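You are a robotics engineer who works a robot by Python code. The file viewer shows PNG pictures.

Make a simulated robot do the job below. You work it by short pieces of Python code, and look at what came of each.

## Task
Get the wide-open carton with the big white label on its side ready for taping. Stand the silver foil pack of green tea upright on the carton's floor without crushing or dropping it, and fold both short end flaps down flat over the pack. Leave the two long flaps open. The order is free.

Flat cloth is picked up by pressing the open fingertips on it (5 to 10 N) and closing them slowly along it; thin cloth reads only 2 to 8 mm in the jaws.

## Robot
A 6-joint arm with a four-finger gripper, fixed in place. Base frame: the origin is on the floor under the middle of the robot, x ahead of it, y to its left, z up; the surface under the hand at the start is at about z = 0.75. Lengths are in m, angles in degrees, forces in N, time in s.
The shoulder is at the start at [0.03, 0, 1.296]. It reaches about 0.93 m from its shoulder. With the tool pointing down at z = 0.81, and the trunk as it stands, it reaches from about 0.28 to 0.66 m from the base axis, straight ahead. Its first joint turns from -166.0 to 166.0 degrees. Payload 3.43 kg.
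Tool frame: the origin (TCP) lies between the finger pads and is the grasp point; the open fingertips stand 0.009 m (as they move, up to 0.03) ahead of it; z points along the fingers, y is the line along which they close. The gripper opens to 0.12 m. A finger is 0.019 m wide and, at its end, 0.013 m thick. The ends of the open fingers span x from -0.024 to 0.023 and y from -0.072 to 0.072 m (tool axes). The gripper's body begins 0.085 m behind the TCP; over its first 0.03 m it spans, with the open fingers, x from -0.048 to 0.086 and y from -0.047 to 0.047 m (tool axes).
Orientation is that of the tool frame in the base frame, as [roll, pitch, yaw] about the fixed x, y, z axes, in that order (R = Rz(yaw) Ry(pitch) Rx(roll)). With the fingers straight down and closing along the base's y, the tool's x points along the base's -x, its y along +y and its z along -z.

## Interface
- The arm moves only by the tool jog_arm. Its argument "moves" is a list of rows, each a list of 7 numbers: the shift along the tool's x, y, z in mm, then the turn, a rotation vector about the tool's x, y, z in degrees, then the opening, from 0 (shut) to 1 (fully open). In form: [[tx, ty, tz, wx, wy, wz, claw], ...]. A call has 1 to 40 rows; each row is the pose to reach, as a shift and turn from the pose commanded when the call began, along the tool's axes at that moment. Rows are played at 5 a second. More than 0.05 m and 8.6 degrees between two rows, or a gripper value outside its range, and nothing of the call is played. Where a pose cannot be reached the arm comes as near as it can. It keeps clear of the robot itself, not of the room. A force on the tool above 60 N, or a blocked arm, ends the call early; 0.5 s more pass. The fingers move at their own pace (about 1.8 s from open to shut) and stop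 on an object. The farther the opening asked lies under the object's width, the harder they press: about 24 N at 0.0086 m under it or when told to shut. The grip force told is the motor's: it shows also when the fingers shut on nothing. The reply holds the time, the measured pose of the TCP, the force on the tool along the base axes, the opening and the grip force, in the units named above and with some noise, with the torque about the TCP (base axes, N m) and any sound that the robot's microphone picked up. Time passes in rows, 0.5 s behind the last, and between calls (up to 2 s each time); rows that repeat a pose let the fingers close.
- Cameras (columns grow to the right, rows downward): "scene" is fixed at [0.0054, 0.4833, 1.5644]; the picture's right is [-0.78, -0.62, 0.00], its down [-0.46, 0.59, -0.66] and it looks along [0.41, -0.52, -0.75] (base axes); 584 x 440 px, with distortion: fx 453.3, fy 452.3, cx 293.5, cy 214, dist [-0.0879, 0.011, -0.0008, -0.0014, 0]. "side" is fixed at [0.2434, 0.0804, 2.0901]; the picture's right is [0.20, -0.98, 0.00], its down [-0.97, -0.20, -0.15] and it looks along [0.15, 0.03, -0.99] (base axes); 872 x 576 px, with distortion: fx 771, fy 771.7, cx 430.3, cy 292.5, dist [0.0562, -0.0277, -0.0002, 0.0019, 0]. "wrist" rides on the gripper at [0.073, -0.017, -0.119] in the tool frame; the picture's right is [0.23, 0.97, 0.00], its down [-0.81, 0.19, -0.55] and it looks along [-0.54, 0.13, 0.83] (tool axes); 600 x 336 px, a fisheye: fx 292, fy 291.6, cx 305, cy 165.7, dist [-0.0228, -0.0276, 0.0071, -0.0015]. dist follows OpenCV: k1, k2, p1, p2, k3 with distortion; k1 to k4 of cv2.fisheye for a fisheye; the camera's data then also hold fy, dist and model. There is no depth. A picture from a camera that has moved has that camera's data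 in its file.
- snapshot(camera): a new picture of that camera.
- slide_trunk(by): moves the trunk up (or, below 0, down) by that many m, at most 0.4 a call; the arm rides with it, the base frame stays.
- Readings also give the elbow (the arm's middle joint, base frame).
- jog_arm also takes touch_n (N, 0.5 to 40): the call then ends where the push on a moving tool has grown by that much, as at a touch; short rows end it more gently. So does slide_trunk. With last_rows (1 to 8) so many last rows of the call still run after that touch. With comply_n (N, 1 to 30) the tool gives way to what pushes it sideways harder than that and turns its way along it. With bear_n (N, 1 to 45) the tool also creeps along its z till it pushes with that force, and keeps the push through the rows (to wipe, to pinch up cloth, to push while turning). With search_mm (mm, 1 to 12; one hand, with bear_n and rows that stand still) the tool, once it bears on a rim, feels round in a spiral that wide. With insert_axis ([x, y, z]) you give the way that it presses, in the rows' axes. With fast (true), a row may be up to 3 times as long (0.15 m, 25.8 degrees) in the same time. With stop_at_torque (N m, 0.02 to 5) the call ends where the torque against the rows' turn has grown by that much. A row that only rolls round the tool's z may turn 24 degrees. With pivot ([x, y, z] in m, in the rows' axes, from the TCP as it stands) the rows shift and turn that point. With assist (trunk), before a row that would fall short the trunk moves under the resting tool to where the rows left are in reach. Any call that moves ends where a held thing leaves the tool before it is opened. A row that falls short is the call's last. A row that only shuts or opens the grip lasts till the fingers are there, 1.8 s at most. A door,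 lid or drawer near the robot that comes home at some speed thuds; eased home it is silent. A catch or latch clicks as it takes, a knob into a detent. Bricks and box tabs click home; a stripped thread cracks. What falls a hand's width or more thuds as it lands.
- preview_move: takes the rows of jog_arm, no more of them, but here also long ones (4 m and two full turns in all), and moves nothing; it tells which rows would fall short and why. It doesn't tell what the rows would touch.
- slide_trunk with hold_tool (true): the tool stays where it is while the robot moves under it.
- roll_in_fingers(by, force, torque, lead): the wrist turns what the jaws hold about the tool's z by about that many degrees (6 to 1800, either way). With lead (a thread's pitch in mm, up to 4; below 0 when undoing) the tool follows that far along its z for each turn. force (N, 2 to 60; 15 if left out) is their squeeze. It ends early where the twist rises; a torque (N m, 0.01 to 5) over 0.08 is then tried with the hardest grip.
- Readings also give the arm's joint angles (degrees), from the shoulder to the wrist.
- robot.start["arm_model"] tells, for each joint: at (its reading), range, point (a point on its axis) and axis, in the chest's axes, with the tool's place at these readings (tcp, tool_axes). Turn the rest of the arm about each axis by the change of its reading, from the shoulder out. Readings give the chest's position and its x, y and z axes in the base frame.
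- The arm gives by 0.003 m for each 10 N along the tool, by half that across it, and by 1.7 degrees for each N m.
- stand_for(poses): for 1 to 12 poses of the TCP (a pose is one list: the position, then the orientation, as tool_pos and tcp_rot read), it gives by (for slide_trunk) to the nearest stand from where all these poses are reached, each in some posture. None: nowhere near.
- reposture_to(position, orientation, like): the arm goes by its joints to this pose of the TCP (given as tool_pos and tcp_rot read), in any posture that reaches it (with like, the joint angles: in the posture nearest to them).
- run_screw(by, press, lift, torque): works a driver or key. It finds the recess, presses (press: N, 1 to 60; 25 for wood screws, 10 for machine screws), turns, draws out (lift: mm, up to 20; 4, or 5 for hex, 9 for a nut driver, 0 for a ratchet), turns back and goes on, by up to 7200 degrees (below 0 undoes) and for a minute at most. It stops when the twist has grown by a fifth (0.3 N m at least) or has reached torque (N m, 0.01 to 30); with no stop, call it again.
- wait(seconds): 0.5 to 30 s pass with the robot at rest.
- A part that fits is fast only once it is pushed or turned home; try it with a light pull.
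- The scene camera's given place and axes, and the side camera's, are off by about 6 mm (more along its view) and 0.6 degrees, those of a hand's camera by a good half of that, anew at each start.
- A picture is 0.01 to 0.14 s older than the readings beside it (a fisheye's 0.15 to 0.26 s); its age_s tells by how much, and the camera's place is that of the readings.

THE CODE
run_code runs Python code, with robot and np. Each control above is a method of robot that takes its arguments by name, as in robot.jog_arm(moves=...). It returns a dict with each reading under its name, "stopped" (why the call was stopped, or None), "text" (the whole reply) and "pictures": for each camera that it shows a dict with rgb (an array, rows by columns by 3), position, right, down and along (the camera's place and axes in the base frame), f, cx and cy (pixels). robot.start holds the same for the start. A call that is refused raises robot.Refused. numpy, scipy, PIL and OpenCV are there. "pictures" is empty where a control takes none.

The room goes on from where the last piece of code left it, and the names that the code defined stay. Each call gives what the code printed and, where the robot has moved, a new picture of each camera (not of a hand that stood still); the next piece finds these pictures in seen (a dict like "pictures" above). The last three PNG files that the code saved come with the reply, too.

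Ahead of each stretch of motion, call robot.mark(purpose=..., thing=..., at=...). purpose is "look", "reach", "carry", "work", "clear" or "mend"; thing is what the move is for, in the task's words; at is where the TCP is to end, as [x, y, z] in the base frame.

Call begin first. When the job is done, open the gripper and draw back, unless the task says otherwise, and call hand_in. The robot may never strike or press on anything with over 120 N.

Request:
begin()

```text
The code runs in /workdir/runs/start0.
time_s: 0.0
tool_pos: [0.5537, -0.0718, 1.1243]
tcp_rot: [179.9, 0.0, -179.9]
ft_force: [-0.3, 0.2, -0.7]
ft_torque: [0.0, -0.02, 0.03]
opening: 0.1195
finger_force: 0.0
joint angles: [7.9, 38.8, 0.0, 90.1, 0.0, 51.1, -7.9]
elbow: [0.2782, -0.0338, 1.5507]
trunk travel left (down, up): [-0.207, 0.233]
chest position: [-0.0014, -0.0007, 1.2961]
chest axes: [[1.0, 0.0004, 0.0], [-0.0004, 1.0, 0.0], [0.0, 0.0, 1.0]]
at 0 s; pictures: scene, wrist, side
```

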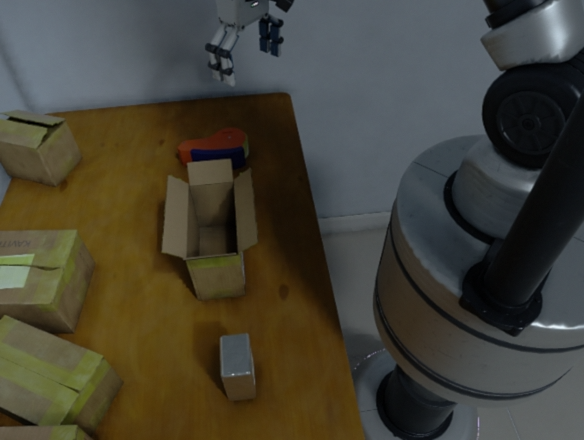

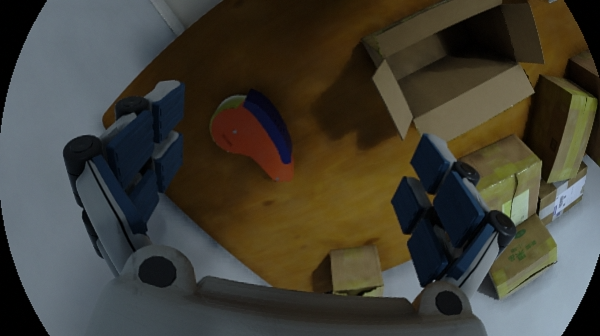

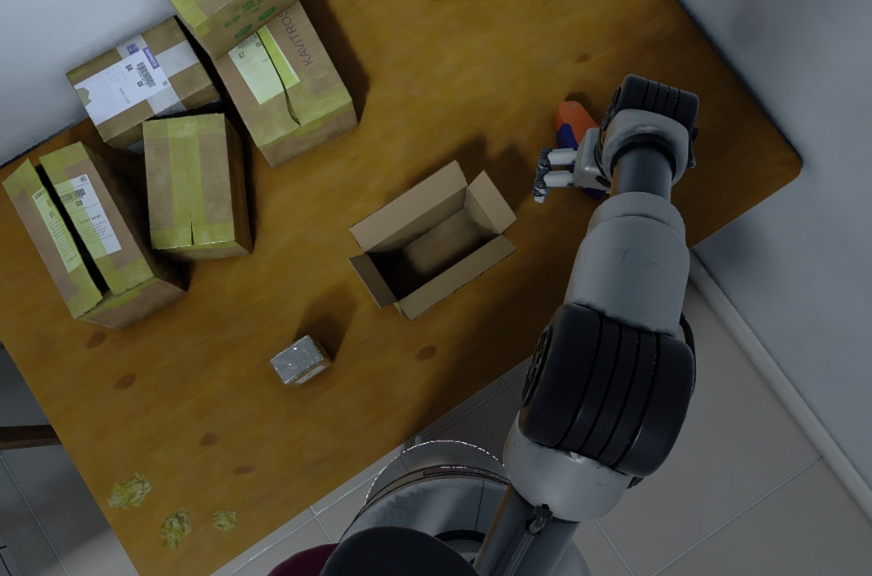

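```python
import cv2, numpy as np
from PIL import Image
print(robot.start.keys())
for k,v in robot.start['pictures'].items():
    print(k,{a:b for a,b in v.items() if a!='rgb'})
print(robot.start['arm_model'])
def crop(pic,x0,y0,x1,y1,s,name,gamma=0.75,grid=True):
    im=pic['rgb'][y0:y1,x0:x1]
    im=(255*(im/255.)**gamma).astype(np.uint8)
    im=cv2.resize(im,None,fx=s,fy=s,interpolation=cv2.INTER_CUBIC)
    im=np.ascontiguousarray(im)
    if grid:
        for x in range((x0//10+1)*10,x1,10):
            X=int((x-x0+.5)*s); cv2.line(im,(X,0),(X,6),(255,255,0),1)
            if x%20==0: cv2.putText(im,str(x),(X-12,18),0,0.4,(255,255,0),1)
        for y in range((y0//10+1)*10,y1,10):
            Y=int((y-y0+.5)*s); cv2.line(im,(0,Y),(6,Y),(255,255,0),1)
            if y%20==0: cv2.putText(im,str(y),(8,Y+4),0,0.4,(255,255,0),1)
    Image.fromarray(im).save(name)
P0=robot.start['pictures']
crop(P0['side'],335,145,535,335,5,'a.png')
crop(P0['scene'],140,140,280,310,6,'b.png')
crop(P0['wrist'],340,0,570,160,4,'c.png')
```

```text
dict_keys(['stopped', 'text', 'time_s', 'tool_pos', 'tcp_rot', 'ft_force', 'ft_torque', 'opening', 'finger_force', 'joint angles', 'elbow', 'trunk travel left (down, up)', 'chest position', 'chest axes', 'pictures', 'arm_model'])
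scene {'position': array([0.0054, 0.4833, 1.5644]), 'right': array([-0.7849, -0.6196,  0.    ]), 'down': array([-0.4634,  0.587 , -0.6639]), 'along': array([ 0.4113, -0.5211, -0.7479]), 'f': 453.3, 'cx': 293.5, 'cy': 214.0, 'fy': 452.3, 'dist': array([-0.0879,  0.011 , -0.0008, -0.0014,  0.    ]), 'model': 'radial', 'age_s': 0.048}
wrist {'position': array([ 0.4796, -0.0896,  1.2424]), 'right': array([-0.2323,  0.9726,  0.0011]), 'down': array([0.8102, 0.1928, 0.5535]), 'along': array([ 0.5382,  0.1295, -0.8328]), 'f': 292.0, 'cx': 305.0, 'cy': 165.7, 'fy': 291.6, 'dist': array([-0.0228, -0.0276,  0.0071, -0.0015]), 'model': 'fisheye', 'age_s': 0.154}
side {'position': array([0.2434, 0.0804, 2.0901]), 'right': array([ 0.2018, -0.9794,  0.    ]), 'down': array([-0.9677, -0.1994, -0.1545]), 'along': array([ 0.1513,  0.0312, -0.988 ]), 'f': 771.0, 'cx': 430.3, 'cy': 292.5, 'fy': 771.7, 'dist': array([ 0.0562, -0.0277, -0.0002,  0.0019,  0.    ]), 'model': 'radial', 'age_s': 0.035}
{'at': [7.88, 38.8, 0.0, 90.14, -0.01, 51.06, -7.91], 'range': [[-164.0, 164.0], [-84.0, 118.0], [0.0, 0.0], [2.0, 147.0], [-164.0, 164.0], [-115.0, 115.0], [-172.0, 172.0]], 'point': [[0.03, 0.0, -0.1638], [0.03, 0.0, 0.0], [0.0959, -0.0091, 0.0827], [0.2781, -0.0343, 0.2524], [0.3816, -0.0487, 0.2155], [0.5526, -0.0723, 0.076], [0.5526, -0.0724, 0.006]], 'axis': [[0.0, 0.0, -1.0], [0.1371, 0.9906, 0.0], [0.0, 0.0, 0.0], [0.1371, 0.9906, 0.0], [0.7704, -0.1067, -0.6285], [0.1371, 0.9906, -0.0001], [0.0, -0.0001, -1.0]], 'slides': [False, False, False, False, False, False, False], 'tcp': [0.5526, -0.0724, -0.172], 'tool_axes': [[-1.0, -0.0005, 0.0], [-0.0005, 1.0, -0.0001], [0.0, -0.0001, -1.0]]}
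at 0 s; pictures: a.png, b.png, c.png
```

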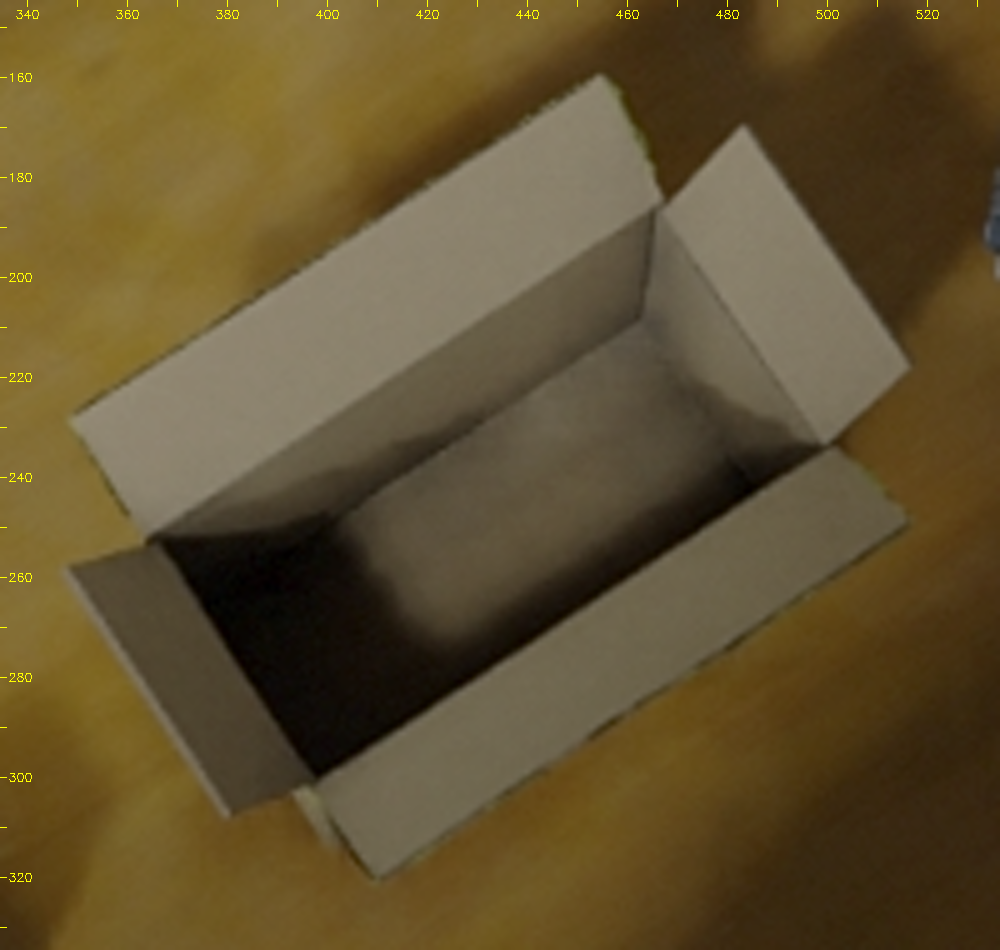

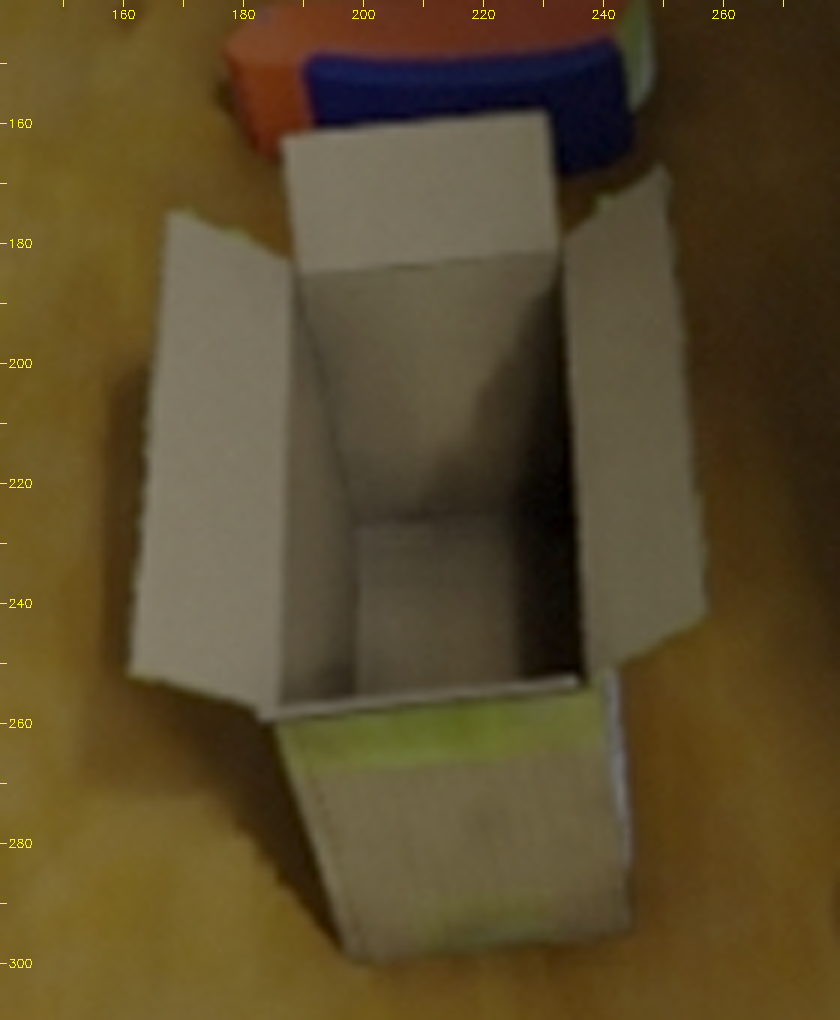

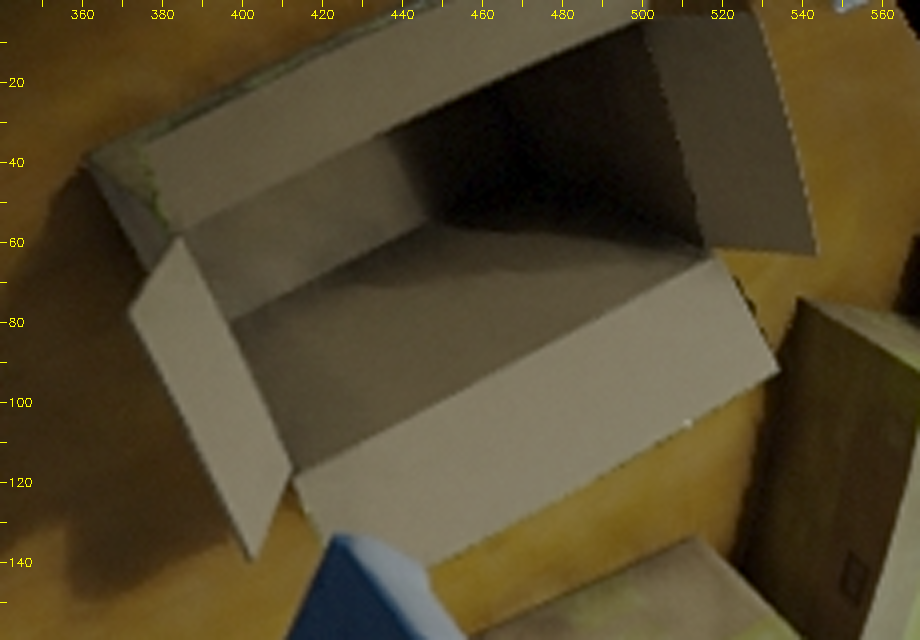

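```python
from scipy.spatial.transform import Rotation as Rot
from scipy.optimize import least_squares
def KM(p): return np.array([[p['f'],0,p['cx']],[0,p['fy'],p['cy']],[0,0,1.]])
def RM(p): return np.array([p['right'],p['down'],p['along']])
def ray(p,uv):
    a=np.array(uv,float).reshape(1,1,2)
    if p['model']=='fisheye': n=cv2.fisheye.undistortPoints(a,KM(p),np.array(p['dist']))
    else: n=cv2.undistortPoints(a,KM(p),np.array(p['dist']))
    d=RM(p).T@np.r_[n.ravel(),1]; return np.array(p['position']),d/np.linalg.norm(d)
def proj(p,X):
    X=np.atleast_2d(X); c=((X-p['position'])@RM(p).T).reshape(-1,1,3)
    if p['model']=='fisheye': u,_=cv2.fisheye.projectPoints(c,np.zeros(3),np.zeros(3),KM(p),np.array(p['dist']))
    else: u,_=cv2.projectPoints(c,np.zeros(3),np.zeros(3),KM(p),np.array(p['dist']))
    return u.reshape(-1,2)
def tri(obs):
    A=np.zeros((3,3));b=np.zeros(3)
    for p,uv in obs:
        o,d=ray(p,uv);M=np.eye(3)-np.outer(d,d);A+=M;b+=M@o
    X=np.linalg.solve(A,b)
    return X,[np.round(proj(p,X)[0]-uv,1) for p,uv in obs]
def onz(p,uv,z):
    o,d=ray(p,uv);return o+d*(z-o[2])/d[2]
np.set_printoptions(precision=4,suppress=True)
sd=lambda X,Y:(335+X/5-.5,145+Y/5-.5)
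sc=lambda X,Y:(140+X/6-.5,140+Y/6-.5)
wr=lambda X,Y:(340+X/4-.5,Y/4-.5)
pts={
'rimFR':dict(side=sd(660,205),scene=sc(296,272),wrist=wr(292,474)),
'rimNR':dict(side=sd(826,444),scene=sc(561,248),wrist=wr(178,235)),
'rimFL':dict(side=sd(155,540),wrist=wr(707,250)),
'rimNL':dict(side=sd(314,782),wrist=wr(644,20)),
'sRF':dict(side=sd(744,124),scene=sc(282,138),wrist=wr(252,560)),
'sRN':dict(side=sd(911,367),scene=sc(548,111),wrist=wr(129,314)),
'sLF':dict(side=sd(66,569),scene=sc(260,714),wrist=wr(818,254)),
'sLN':dict(side=sd(228,818),scene=sc(577,680),wrist=wr(760,14)),
'lFR':dict(side=sd(603,73),scene=sc(169,212)),
'lFL':dict(side=sd(70,420),scene=sc(130,673),wrist=wr(779,371)),
'lNR':dict(side=sd(910,520),scene=sc(665,166)),
'lNL':dict(side=sd(377,881),scene=sc(708,610)),
'floorFR':dict(side=sd(642,318),scene=sc(357,525)),
}
for k,v in pts.items():
    print(k,*tri([(P0[c],uv) for c,uv in v.items()]))
crop(P0['side'],255,320,345,400,10,'a.png')
crop(P0['scene'],200,320,280,410,10,'b.png')
crop(P0['scene'],190,0,310,100,8,'c.png')
```

```text
rimFR [0.6002 0.0917 0.8941] [array([1.9, 5.2]), array([-1.9,  0.5]), array([0. , 4.1])]
rimNR [0.5337 0.0248 0.8955] [array([2. , 5.3]), array([-1.3,  0.2]), array([1., 5.])]
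rimFL [0.4615 0.2292 0.8924] [array([0.6, 4.8]), array([0.1, 4.9])]
rimNL [0.3958 0.1618 0.8997] [array([1.6, 4.6]), array([1.3, 5.2])]
sRF [0.6197 0.0712 0.9314] [array([1.7, 5.2]), array([-1.8,  0.6]), array([-0.3,  4.5])]
sRN [0.5534 0.0055 0.9351] [array([2.1, 5.1]), array([-1.5,  0.3]), array([0.9, 4.9])]
sLF [0.4386 0.2457 0.9361] [array([2.2, 5.6]), array([-1.9,  0.3]), array([0.4, 4.2])]
sLN [0.3742 0.1807 0.9384] [array([2.5, 5.2]), array([-1.5,  0.1]), array([1.3, 4.4])]
lFR [0.6319 0.1174 0.9259] [array([2.1, 3.4]), array([-3.1, -0.3])]
lFL [0.4863 0.2564 0.9273] [array([1.9, 5.3]), array([-2.2,  0.2]), array([-0. ,  3.5])]
lNR [ 0.5098 -0.0023  0.9298] [array([1.7, 3.5]), array([-2.9, -0.3])]
lNL [0.3681 0.1353 0.9314] [array([1.5, 3.2]), array([-2.9, -0.3])]
floorFR [0.6032 0.0922 0.7561] [array([1.8, 3.1]), array([-2.7, -0.2])]
at 0 s; pictures: a.png, b.png, c.png
```

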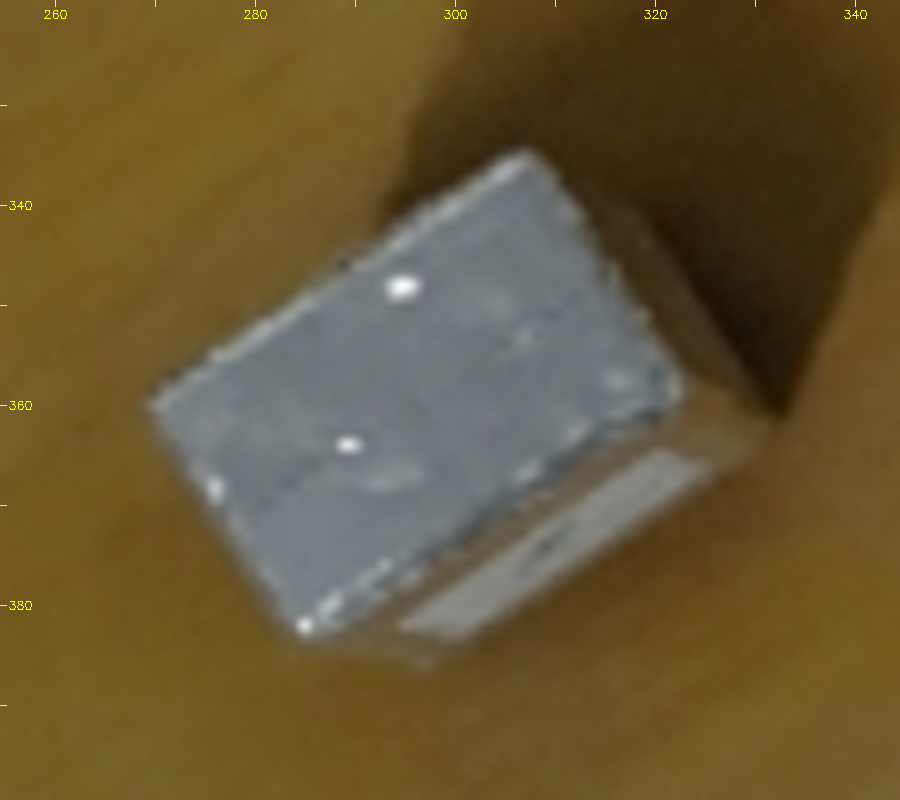

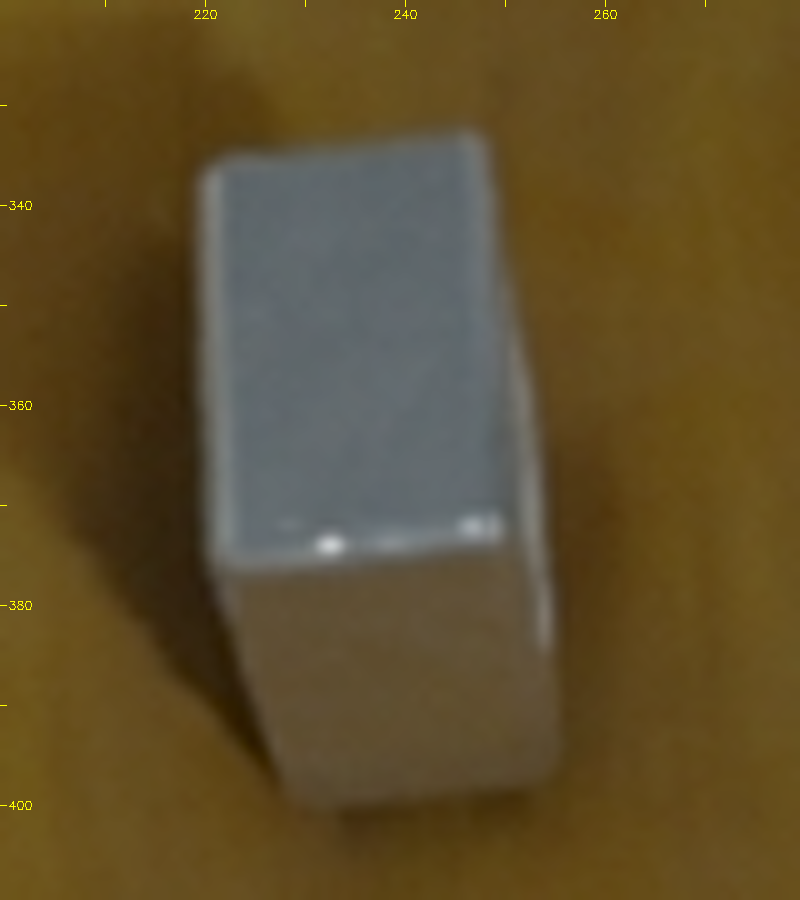

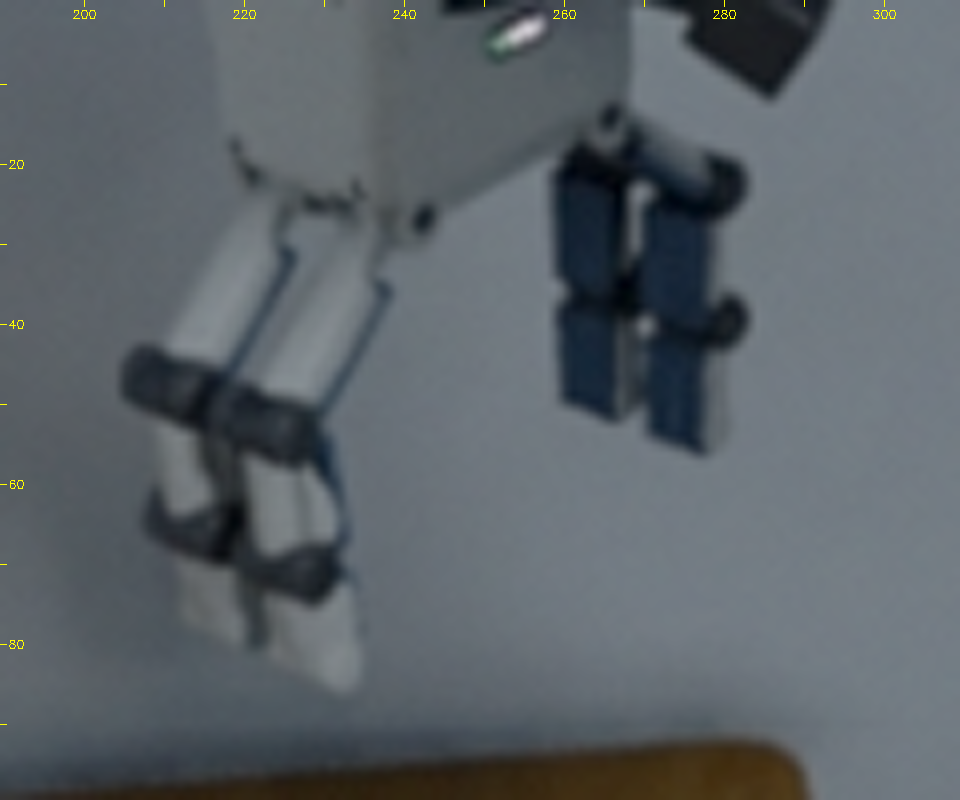

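```python
sd2=lambda X,Y:(255+X/10-.5,320+Y/10-.5)
sc2=lambda X,Y:(200+X/10-.5,320+Y/10-.5)
pk={
'pFR':dict(side=sd2(530,143),scene=sc2(197,157)),
'pNR':dict(side=sd2(695,400),scene=sc2(487,127)),
'pFL':dict(side=sd2(143,398),scene=sc2(210,573)),
'pNL':dict(side=sd2(303,652),scene=sc2(515,543)),
'pNLb':dict(side=sd2(425,675),scene=sc2(562,780)),
}
for k,v in pk.items():
    print(k,*tri([(P0[c],uv) for c,uv in v.items()]))
crop(P0['side'],515,85,635,215,8,'a.png')
crop(P0['wrist'],40,60,320,300,4,'b.png')
crop(P0['wrist'],320,110,600,336,4,'c.png')
```

```text
pFR [0.3213 0.2924 0.8708] [array([1.8, 3.4]), array([-3.6, -0.2])]
pNR [0.2869 0.258  0.8714] [array([1.5, 3.4]), array([-3.5, -0.3])]
pFL [0.2697 0.3428 0.8707] [array([1.8, 3.5]), array([-3.9, -0.2])]
pNL [0.2358 0.3092 0.8709] [array([1.6, 3.7]), array([-4. , -0.3])]
pNLb [0.2358 0.3087 0.7619] [array([1.5, 3.4]), array([-3.6, -0.3])]
at 0 s; pictures: a.png, b.png, c.png
```

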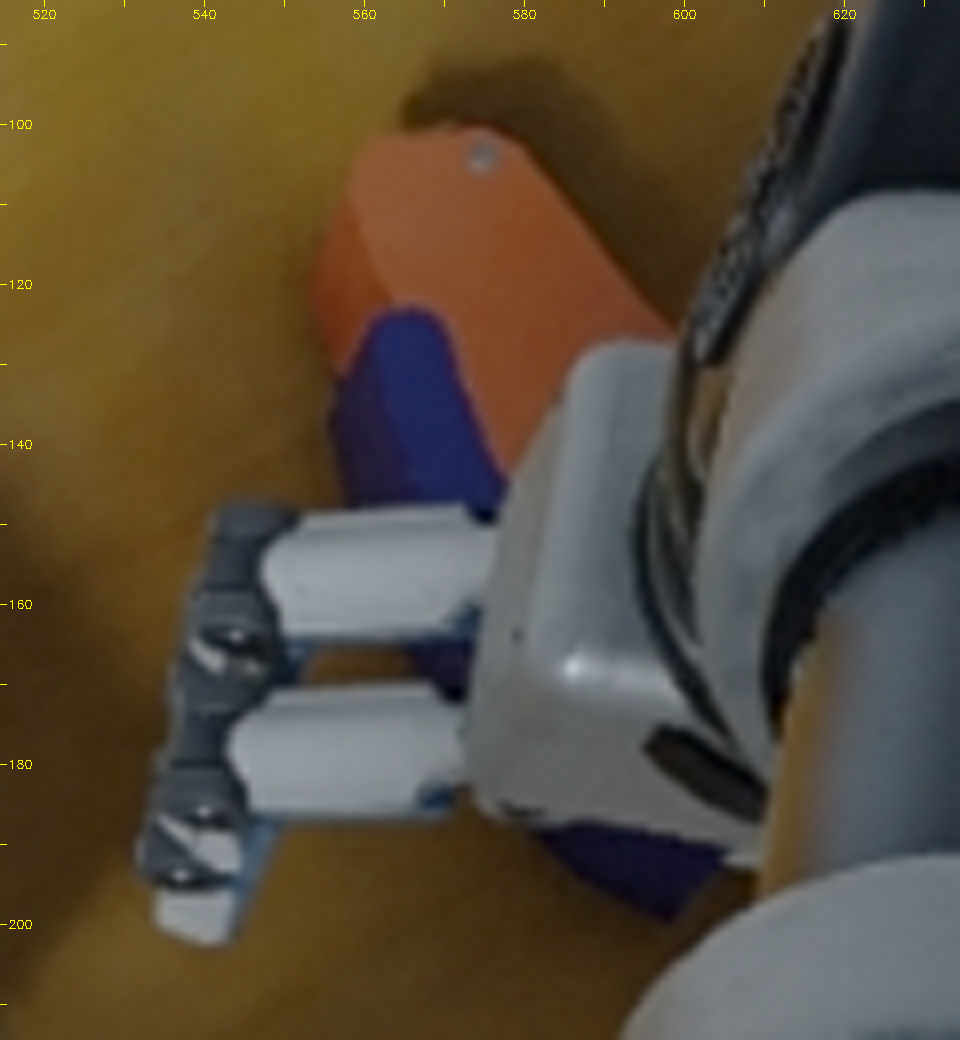

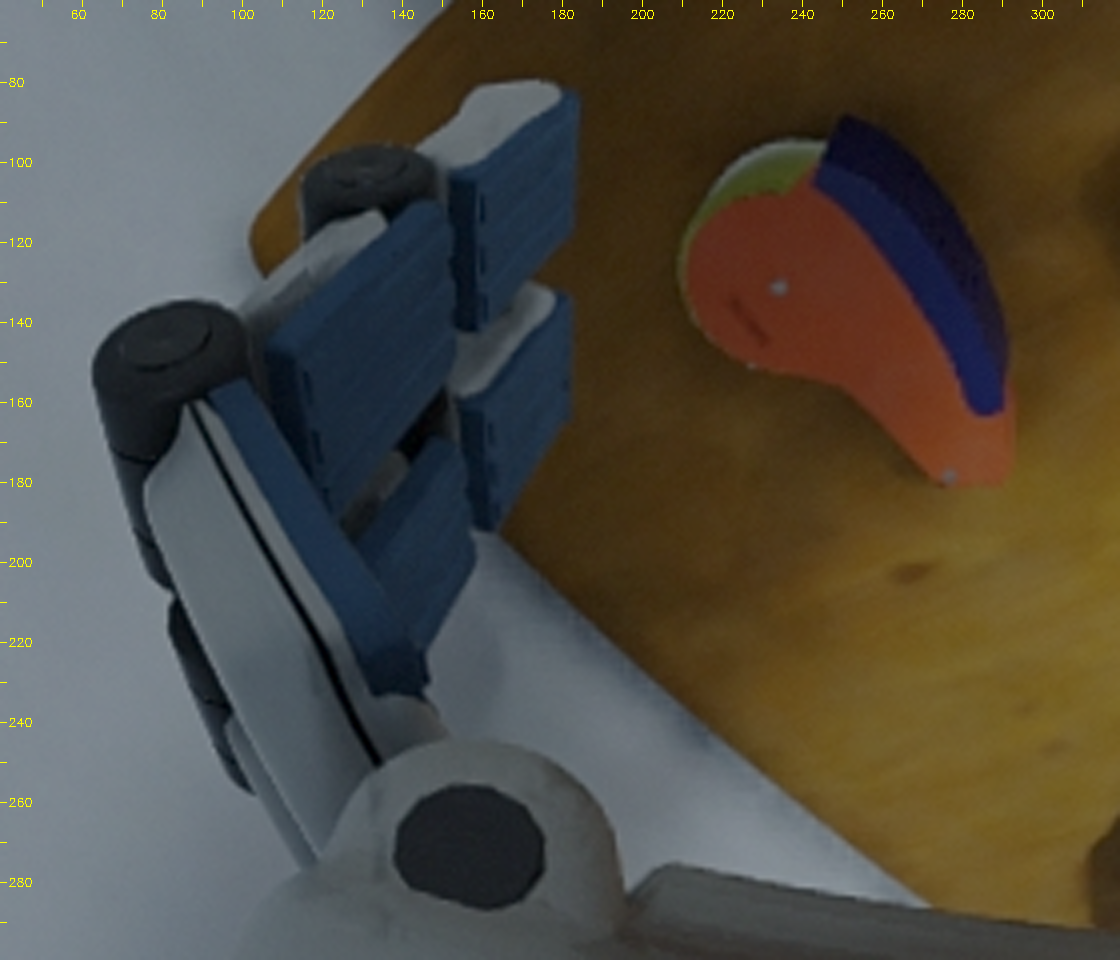

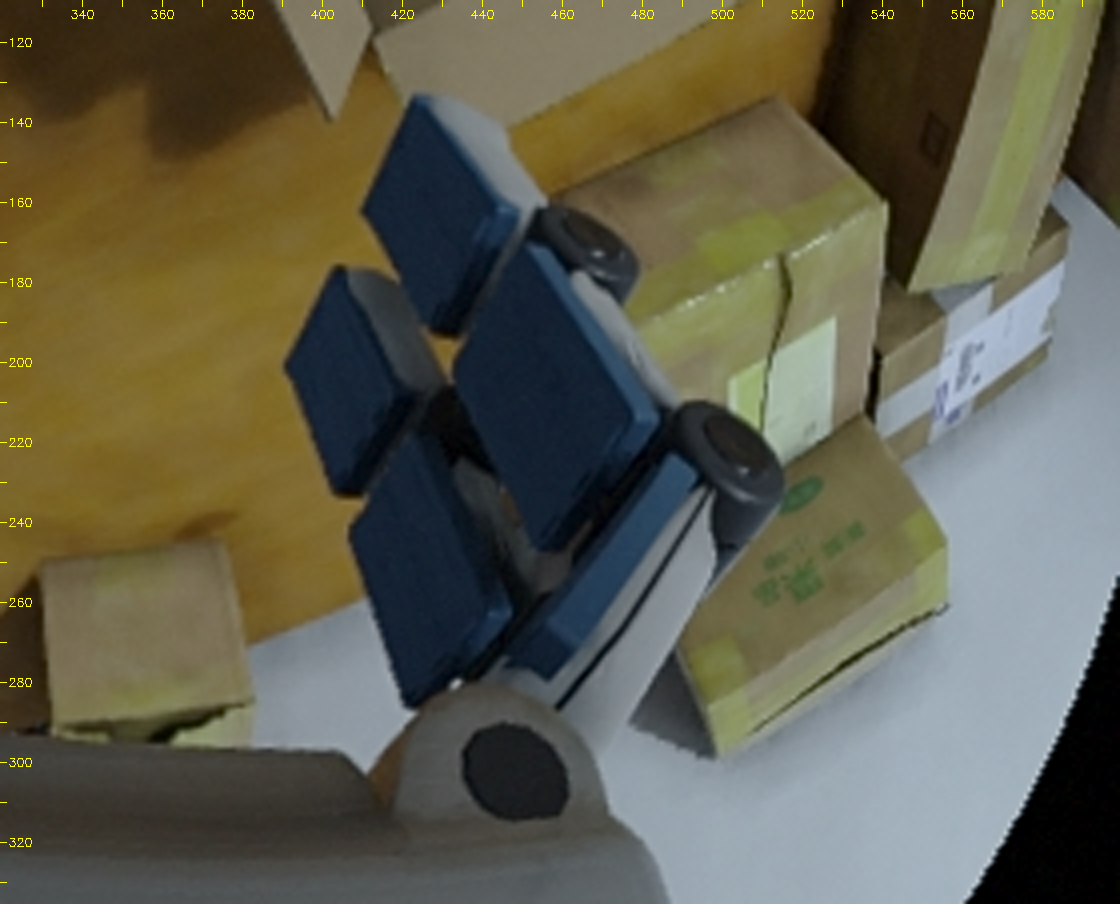

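```python
def pose(r): return np.array(r['tool_pos']),Rot.from_euler('xyz',r['tcp_rot'],degrees=True).as_matrix()
p0,R0=pose(robot.start)
for name,t in {'+x+y':(0.023,0.06,0.009),'+x-y':(0.023,-0.06,0.009),'-x+y':(-0.024,0.06,0.009),'-x-y':(-0.024,-0.06,0.009),'+x+y out':(0.023,0.072,0.009)}.items():
    X=p0+R0@np.array(t)
    print(name,{c:np.round(proj(P0[c],X)[0],1) for c in P0})
def Rdown(yaw):
    return Rot.from_euler('z',yaw,degrees=True).as_matrix()@np.diag([-1.,1,-1])
def eul(R): return list(Rot.from_matrix(R).as_euler('xyz',degrees=True))
e=eul(Rdown(45.5))
print(robot.stand_for(poses=[[0.278,0.30,1.0]+e,[0.278,0.30,0.855]+e,[0.278,0.30,1.08]+e,[0.498,0.127,1.08]+e,[0.498,0.127,0.855]+e,[0.62,0.0,0.93]+e,[0.38,0.24,0.93]+e]))
crop(P0['side'],0,0,440,460,2,'a.png')
crop(P0['scene'],0,80,330,440,3,'b.png')
crop(P0['side'],400,0,872,400,2,'c.png')
```

```text
+x+y {'scene': array([234.9,  83.2]), 'wrist': array([426.1, 139.1]), 'side': array([544.5, 208.5])}
+x-y {'scene': array([277.3,  56.8]), 'wrist': array([193.6,  88. ]), 'side': array([636.4, 226.4])}
-x+y {'scene': array([216.3,  74.8]), 'wrist': array([392.9, 205.8]), 'side': array([551.1, 174.2])}
-x-y {'scene': array([259.1,  49.5]), 'wrist': array([190.1, 167.6]), 'side': array([642.4, 191.8])}
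+x+y out {'scene': array([230.3,  86.1]), 'wrist': array([443.9, 144.2]), 'side': array([535.4, 206.7])}
{'stopped': None, 'text': 'by: 0.0', 'by': 0.0, 'pictures': {}}
at 0 s; pictures: scene, wrist, side, a.png, b.png, c.png
```

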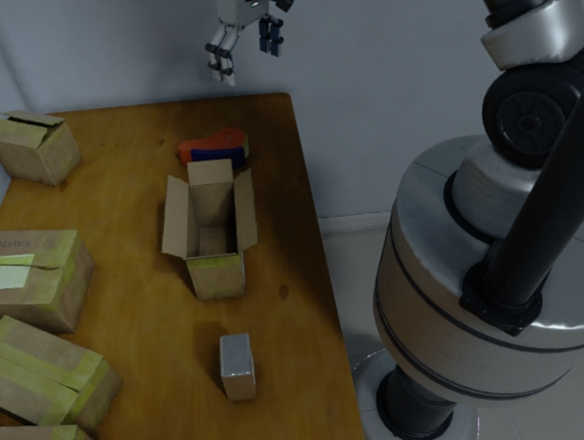

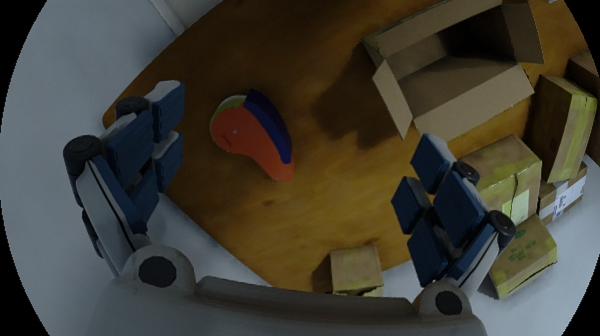

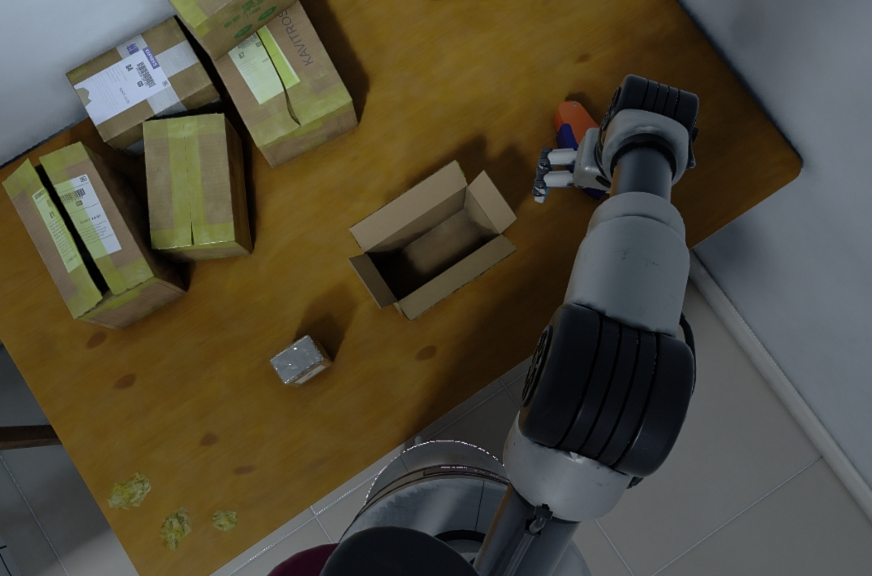

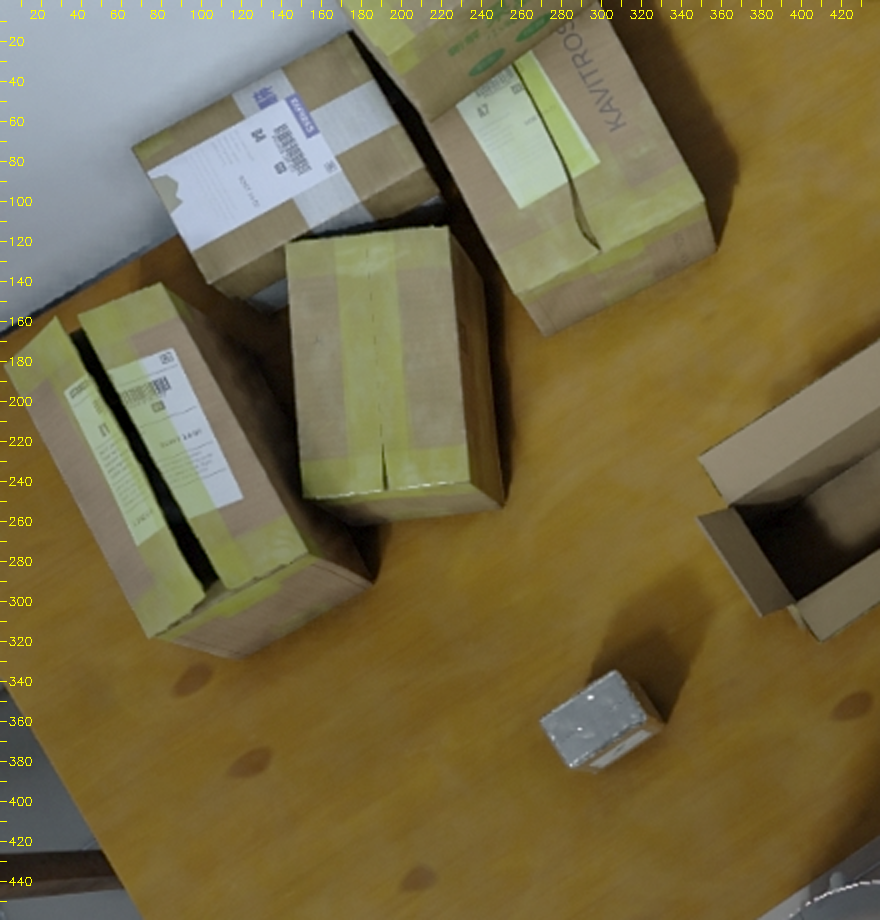

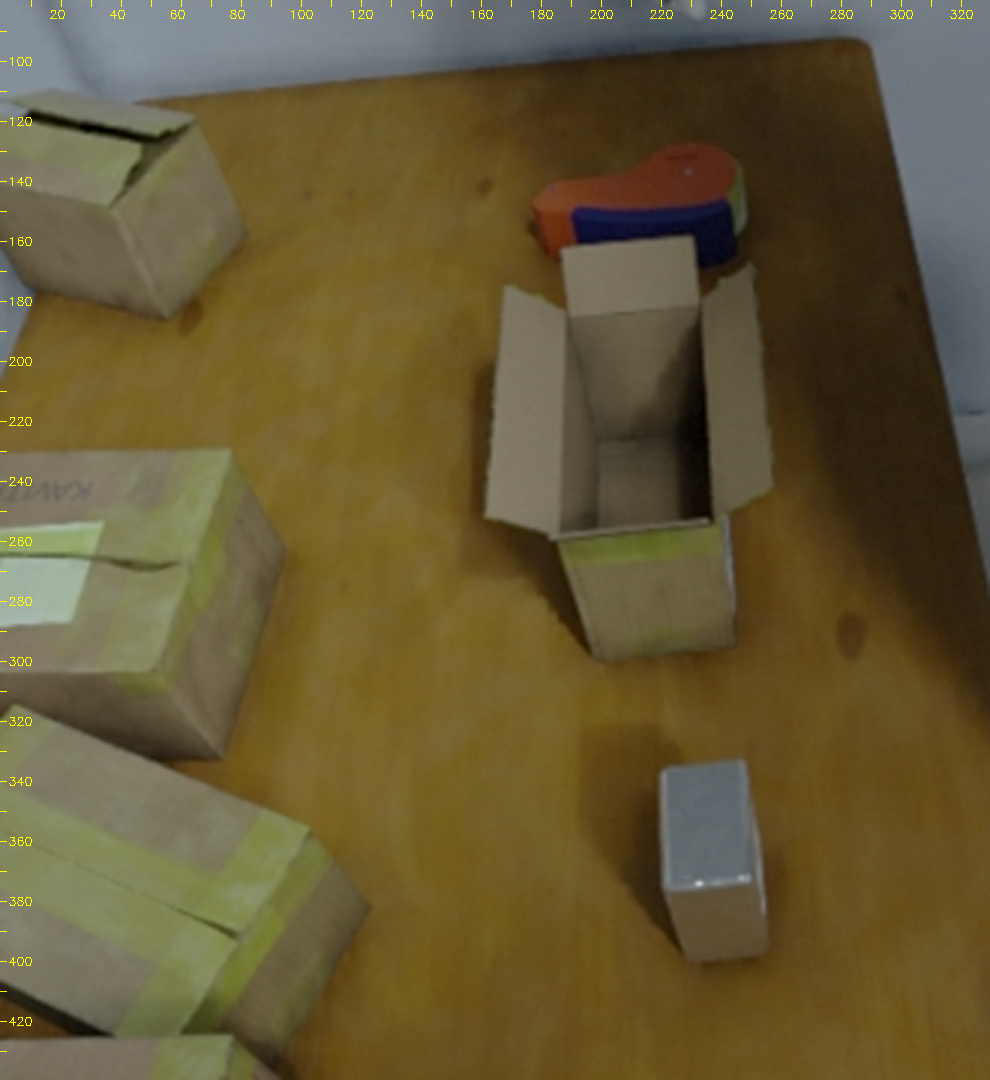

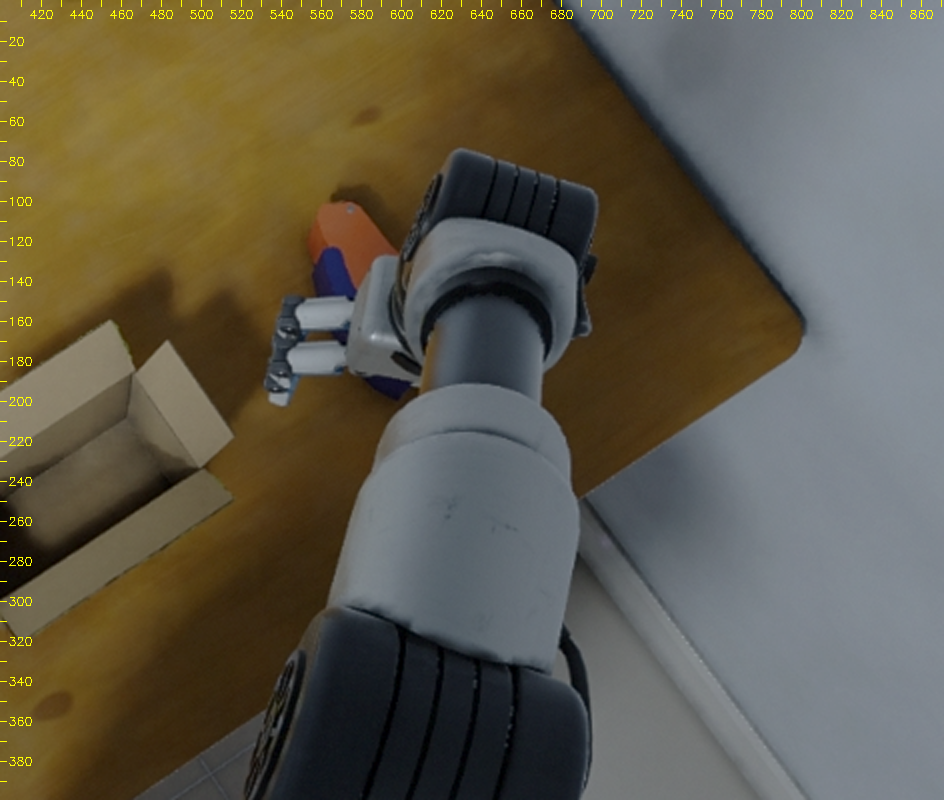

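```python
PICS={('scene',0):P0['scene'],('side',0):P0['side'],('wrist',0):P0['wrist']}
OBS={}
for k,v in {**pts,**pk}.items():
    OBS[k]=[((c,0),np.array(uv),0.6) for c,uv in v.items()]
def add(k,s=0.7,i=0,**kw):
    OBS.setdefault(k,[])
    for c,uv in kw.items(): OBS[k].append(((c,i),np.array(uv,float),s))
add('screw',side=(515+481/8-.5,85+156/8-.5),wrist=(40+949/4-.5,60+476/4-.5),scene=(552/3-.5,80+187/3-.5))
add('screw2',wrist=(40+779/4-.5,60+288/4-.5),scene=(689/3-.5,80+172/3-.5))
add('knot1',side=(400+367/2-.5,116/2-.5),wrist=(40+912/4-.5,60+573/4-.5),scene=(485/3-.5,80+186/3-.5))
add('knot2',side=(400+53/2-.5,705/2-.5),scene=(851/3-.5,80+636/3-.5))
add('kavR',s=1,side=(703/2-.5,200/2-.5),scene=(229/3-.5,80+450/3-.5))
add('kavL',s=1,side=(515/2-.5,293/2-.5),scene=(155/3-.5,80+671/3-.5),wrist=(320+886/4-.5,110+204/4-.5))
add('kavLb',s=1,side=(547/2-.5,336/2-.5),scene=(221/3-.5,80+758/3-.5),wrist=(320+776/4-.5,110+98/4-.5))
add('kavRb',s=1,side=(717/2-.5,250/2-.5),scene=(286/3-.5,80+549/3-.5))
add('b2b',s=1,side=(504/2-.5,507/2-.5),scene=(371/3-.5,80+905/3-.5))
add('smb',s=1,scene=(169/3-.5,80+319/3-.5),wrist=(320+222/4-.5,110+540/4-.5))
add('smb2',s=1,scene=(247/3-.5,80+233/3-.5),wrist=(320+40/4-.5,110+562/4-.5))
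KN=[] # tool-fixed points: (name, cam, pose, uv, sigma)
TP={'pp':(0.023,0.06,0.009),'pm':(0.023,-0.06,0.009),'mp':(-0.024,0.06,0.009),'mm':(-0.024,-0.06,0.009)}
KN+=[('pp',('wrist',0),(p0,R0),(320+414/4-.5,110+95/4-.5),1),('mp',('wrist',0),(p0,R0),(320+284/4-.5,110+368/4-.5),1),
 ('pm',('wrist',0),(p0,R0),(40+579/4-.5,60+92/4-.5),1),('mm',('wrist',0),(p0,R0),(40+572/4-.5,60+415/4-.5),1),
 ('pp',('scene',0),(p0,R0),(190+362/8-.5,676/8-.5),1),('pm',('scene',0),(p0,R0),(190+707/8-.5,457/8-.5),.7),('mm',('scene',0),(p0,R0),(190+562/8-.5,402/8-.5),.7),
 ('pp',('side',0),(p0,R0),(515+234/8-.5,85+948/8-.5),1)]
CI={'scene':0,'side':1,'wrist':2}
def corr(p,c,x=None):
    x=CAL if x is None else x
    d=x[6*CI[c]:6*CI[c]+6]; q=dict(p); R=RM(p)
    q['position']=p['position']+R.T@d[:3]
    R2=Rot.from_rotvec(d[3:]).as_matrix()@R
    q['right'],q['down'],q['along']=R2; return q
def BA(extra=None):
    names=[k for k in OBS if len(OBS[k])>1]; tn=list(TP)
    X0=np.array([tri([(PICS[c],uv) for c,uv,s in OBS[k]])[0] for k in names])
    def res(x):
        X=dict(zip(names,x[18:18+3*len(names)].reshape(-1,3))); T=dict(zip(tn,x[18+3*len(names):].reshape(-1,3)))
        r=[]
        for c,p in PICS.items():
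            L=[(X[k],uv,s) for k in names for cc,uv,s in OBS[k] if cc==c]+[(ps[0]+ps[1]@T[n],np.array(uv),s) for n,cc,ps,uv,s in KN if cc==c]
            if not L: continue
            u=proj(corr(p,c[0],x),np.array([l[0] for l in L]))
            r.append(((u-np.array([l[1] for l in L]))/np.array([l[2] for l in L])[:,None]).ravel())
        sg=np.array([.004,.004,.007,.007,.007,.007])
        r.append(x[:18]/np.r_[sg,sg,sg*.6])
        for n in tn: r.append((T[n]-TP[n])/0.001)
        tb=np.array([X[k][2] for k in ['knot1','knot2','kavLb','kavRb','b2b','smb','smb2']])
        r.append((tb-tb.mean())/0.002); r.append([(tb.mean()-0.751)/0.006])
        if extra: r.append(extra(X))
        return np.concatenate(r)
    s=least_squares(res,np.r_[np.zeros(18),X0.ravel(),np.array([TP[n] for n in tn]).ravel()],loss='soft_l1',x_scale=0.005)
    print('cost',s.cost,len(s.fun),len(s.x)); print(s.x[:18].reshape(3,6)); print(s.x[18+3*len(names):].reshape(-1,3))
    return s.x[:18],dict(zip(names,s.x[18:18+3*len(names)].reshape(-1,3)))
CAL,X=BA()
for k in X: print(k,X[k],[np.round(proj(corr(PICS[c],c[0]),X[k])[0]-uv,1) for c,uv,s in OBS[k]])
```

```text
cost 7.532088287406326 192 117
[[-0.0007  0.0003 -0.0051  0.0012  0.0004 -0.0019]
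 [ 0.0002  0.0002  0.0041  0.0077 -0.0024  0.0016]
 [ 0.003   0.0019  0.0035  0.0037 -0.0004 -0.0002]]
[[ 0.0231  0.0598  0.0092]
 [ 0.0228 -0.0604  0.0087]
 [-0.0236  0.0602  0.0092]
 [-0.024  -0.0601  0.0089]]
rimFR [0.5973 0.0916 0.8963] [array([0. , 0.1]), array([-0.1, -0. ]), array([-0.,  0.])]
rimNR [0.5317 0.025  0.8963] [array([0. , 0.2]), array([0., 0.]), array([-0. ,  0.1])]
rimFL [0.459  0.2258 0.8951] [array([0. , 0.1]), array([-0. ,  0.1])]
rimNL [0.3938 0.1606 0.8986] [array([-0., -0.]), array([-0., -0.])]
sRF [0.6161 0.0711 0.9343] [array([-0.1,  0.3]), array([0.2, 0.1]), array([-0.1,  0.4])]
sRN [0.5512 0.0059 0.9367] [array([ 0.2, -0.1]), array([-0.2,  0. ]), array([ 0.1, -0.1])]
sLF [0.4375 0.2454 0.935 ] [array([0.1, 0.1]), array([0.1, 0.1]), array([0. , 0.2])]
sLN [0.3732 0.1807 0.9366] [array([ 0.2, -0.1]), array([-0. ,  0.2]), array([ 0.1, -0. ])]
lFR [0.6258 0.117  0.9278] [array([0. , 0.1]), array([-0.1, -0. ])]
lFL [0.485  0.2559 0.927 ] [array([-0.2, -0.2]), array([ 0. , -0.1]), array([-0.1, -0.3])]
lNR [ 0.5054 -0.0031  0.9302] [array([0.1, 0.2]), array([-0.4, -0. ])]
lNL [0.3644 0.1337 0.9297] [array([-0.1, -0.1]), array([0.1, 0. ])]
floorFR [0.5974 0.0912 0.7569] [array([-0.1, -0.1]), array([0.2, 0. ])]
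pFR [0.3176 0.291  0.8676] [array([-0.1, -0.1]), array([0.1, 0. ])]
pNR [0.2833 0.2564 0.8672] [array([-0. , -0.1]), array([0.1, 0. ])]
pFL [0.2661 0.3417 0.8661] [array([-0. , -0.1]), array([0.1, 0. ])]
pNL [0.2322 0.3078 0.8652] [array([0.1, 0.2]), array([-0.2, -0. ])]
pNLb [0.2319 0.3073 0.7549] [array([-0. , -0.1]), array([0.1, 0. ])]
screw [ 0.803  -0.0617  0.8093] [array([ 0.1, -0.1]), array([0.1, 0.1]), array([0.3, 0.1])]
screw2 [ 0.7233 -0.1505  0.8091] [array([0., 0.]), array([0., 0.])]
knot1 [ 0.918  -0.0669  0.7508] [array([-0.1, -0. ]), array([0.1, 0.1]), array([ 0.3, -0.2])]
knot2 [0.3351 0.1032 0.7513] [array([0. , 0.1]), array([-0.2, -0.1])]
kavR [0.7101 0.3078 0.8686] [array([-0.1, -0.1]), array([0.2, 0. ])]
kavL [0.6001 0.4399 0.8681] [array([0.4, 0.6]), array([-1.5, -0.2]), array([-0.1, -0.2])]
kavLb [0.6022 0.439  0.7517] [array([-0.5, -0.1]), array([ 0.1, -0.1]), array([-0.5, -0.3])]
kavRb [0.7115 0.307  0.7513] [array([-0. ,  0.1]), array([-0. , -0.1])]
b2b [0.4433 0.4388 0.7516] [array([0.3, 0. ]), array([-0.2,  0.2])]
smb [0.9999 0.226  0.7517] [array([-0.1,  0.3]), array([-0.2, -0. ])]
smb2 [1.0439 0.1151 0.7512] [array([ 0. , -0.2]), array([ 0.1, -0. ])]
at 0 s; pictures: none, as the robot has not moved
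```

```python
from scipy.spatial.transform import Slerp
from math import comb
CMD=[p0.copy(),Rdown(0.03),1.0]
def rows_of(path):
    p,R,_=CMD
    return [list(map(float,np.r_[R.T@(q-p)*1000,Rot.from_matrix(R.T@Q).as_rotvec(degrees=True),g])) for q,Q,g in path]
def bez(ctrl,R1=None,g1=None,step=0.04,astep=7,start=None,nmin=2):
    p,R,g=start or CMD
    R1=R if R1 is None else R1; g1=g if g1 is None else g1
    C=np.array([p]+list(ctrl),float); m=len(C)-1
    t=np.linspace(0,1,400); B=sum(comb(m,i)*((1-t)**(m-i)*t**i)[:,None]*C[i] for i in range(m+1))
    L=np.r_[0,np.cumsum(np.linalg.norm(np.diff(B,axis=0),axis=1))]+1e-9*t
    rv=Rot.from_matrix(R.T@R1).as_rotvec()
    n=max(nmin,int(np.ceil(1.3*max(L[-1]/step,np.degrees(np.linalg.norm(rv))/astep))))
    v=np.minimum(1,np.minimum(t,1-t)/0.22+0.1); S=np.cumsum(v); S=(S-S[0])/(S[-1]-S[0])
    out=[]
    for i in range(1,n+1):
        s=np.interp(i/n,t,S)
        out.append((np.array([np.interp(s*L[-1],L,B[:,j]) for j in range(3)]),R@Rot.from_rotvec(rv*s).as_matrix(),g+(g1-g)*s))
    return out
LOG=[]
def play(path,**kw):
    r=robot.jog_arm(moves=rows_of(path),**kw); LOG.append(r)
    if r['stopped'] is None: CMD[:]=path[-1]
    else: CMD[:]=[*pose(r),path[-1][2]]
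    print(r['text']); return r
PK=np.array([0.2748,0.2992,0.8665])
path=bez([[0.30,0.265,1.10],[PK[0],PK[1],0.925]],Rdown(45.2),0.85,step=0.045)
print(len(path),robot.preview_move(moves=rows_of(path))['text'])
robot.mark(purpose='reach',thing='silver foil pack of green tea',at=[0.275,0.299,0.925])
r1=play(path)
```

```text
16 every row is in reach
time_s: 3.6
tool_pos: [0.2722, 0.299, 0.9229]
tcp_rot: [-180.0, 0.1, -134.8]
ft_force: [-0.1, -0.2, -0.8]
ft_torque: [0.03, 0.03, 0.0]
opening: 0.1042
finger_force: 0.0
joint angles: [-50.9, 51.1, 0.0, 120.3, -0.3, 8.5, 6.0]
elbow: [0.217, 0.2305, 1.4912]
joints allow a turn about the tool's z of: [170.0, -180.0]
trunk travel left (down, up): [-0.207, 0.233]
chest position: [-0.0014, -0.0004, 1.2961]
chest axes: [[1.0, 0.0, 0.0], [0.0, 1.0, -0.0003], [0.0, 0.0003, 1.0]]
at 4 s; pictures: scene, wrist, side
```

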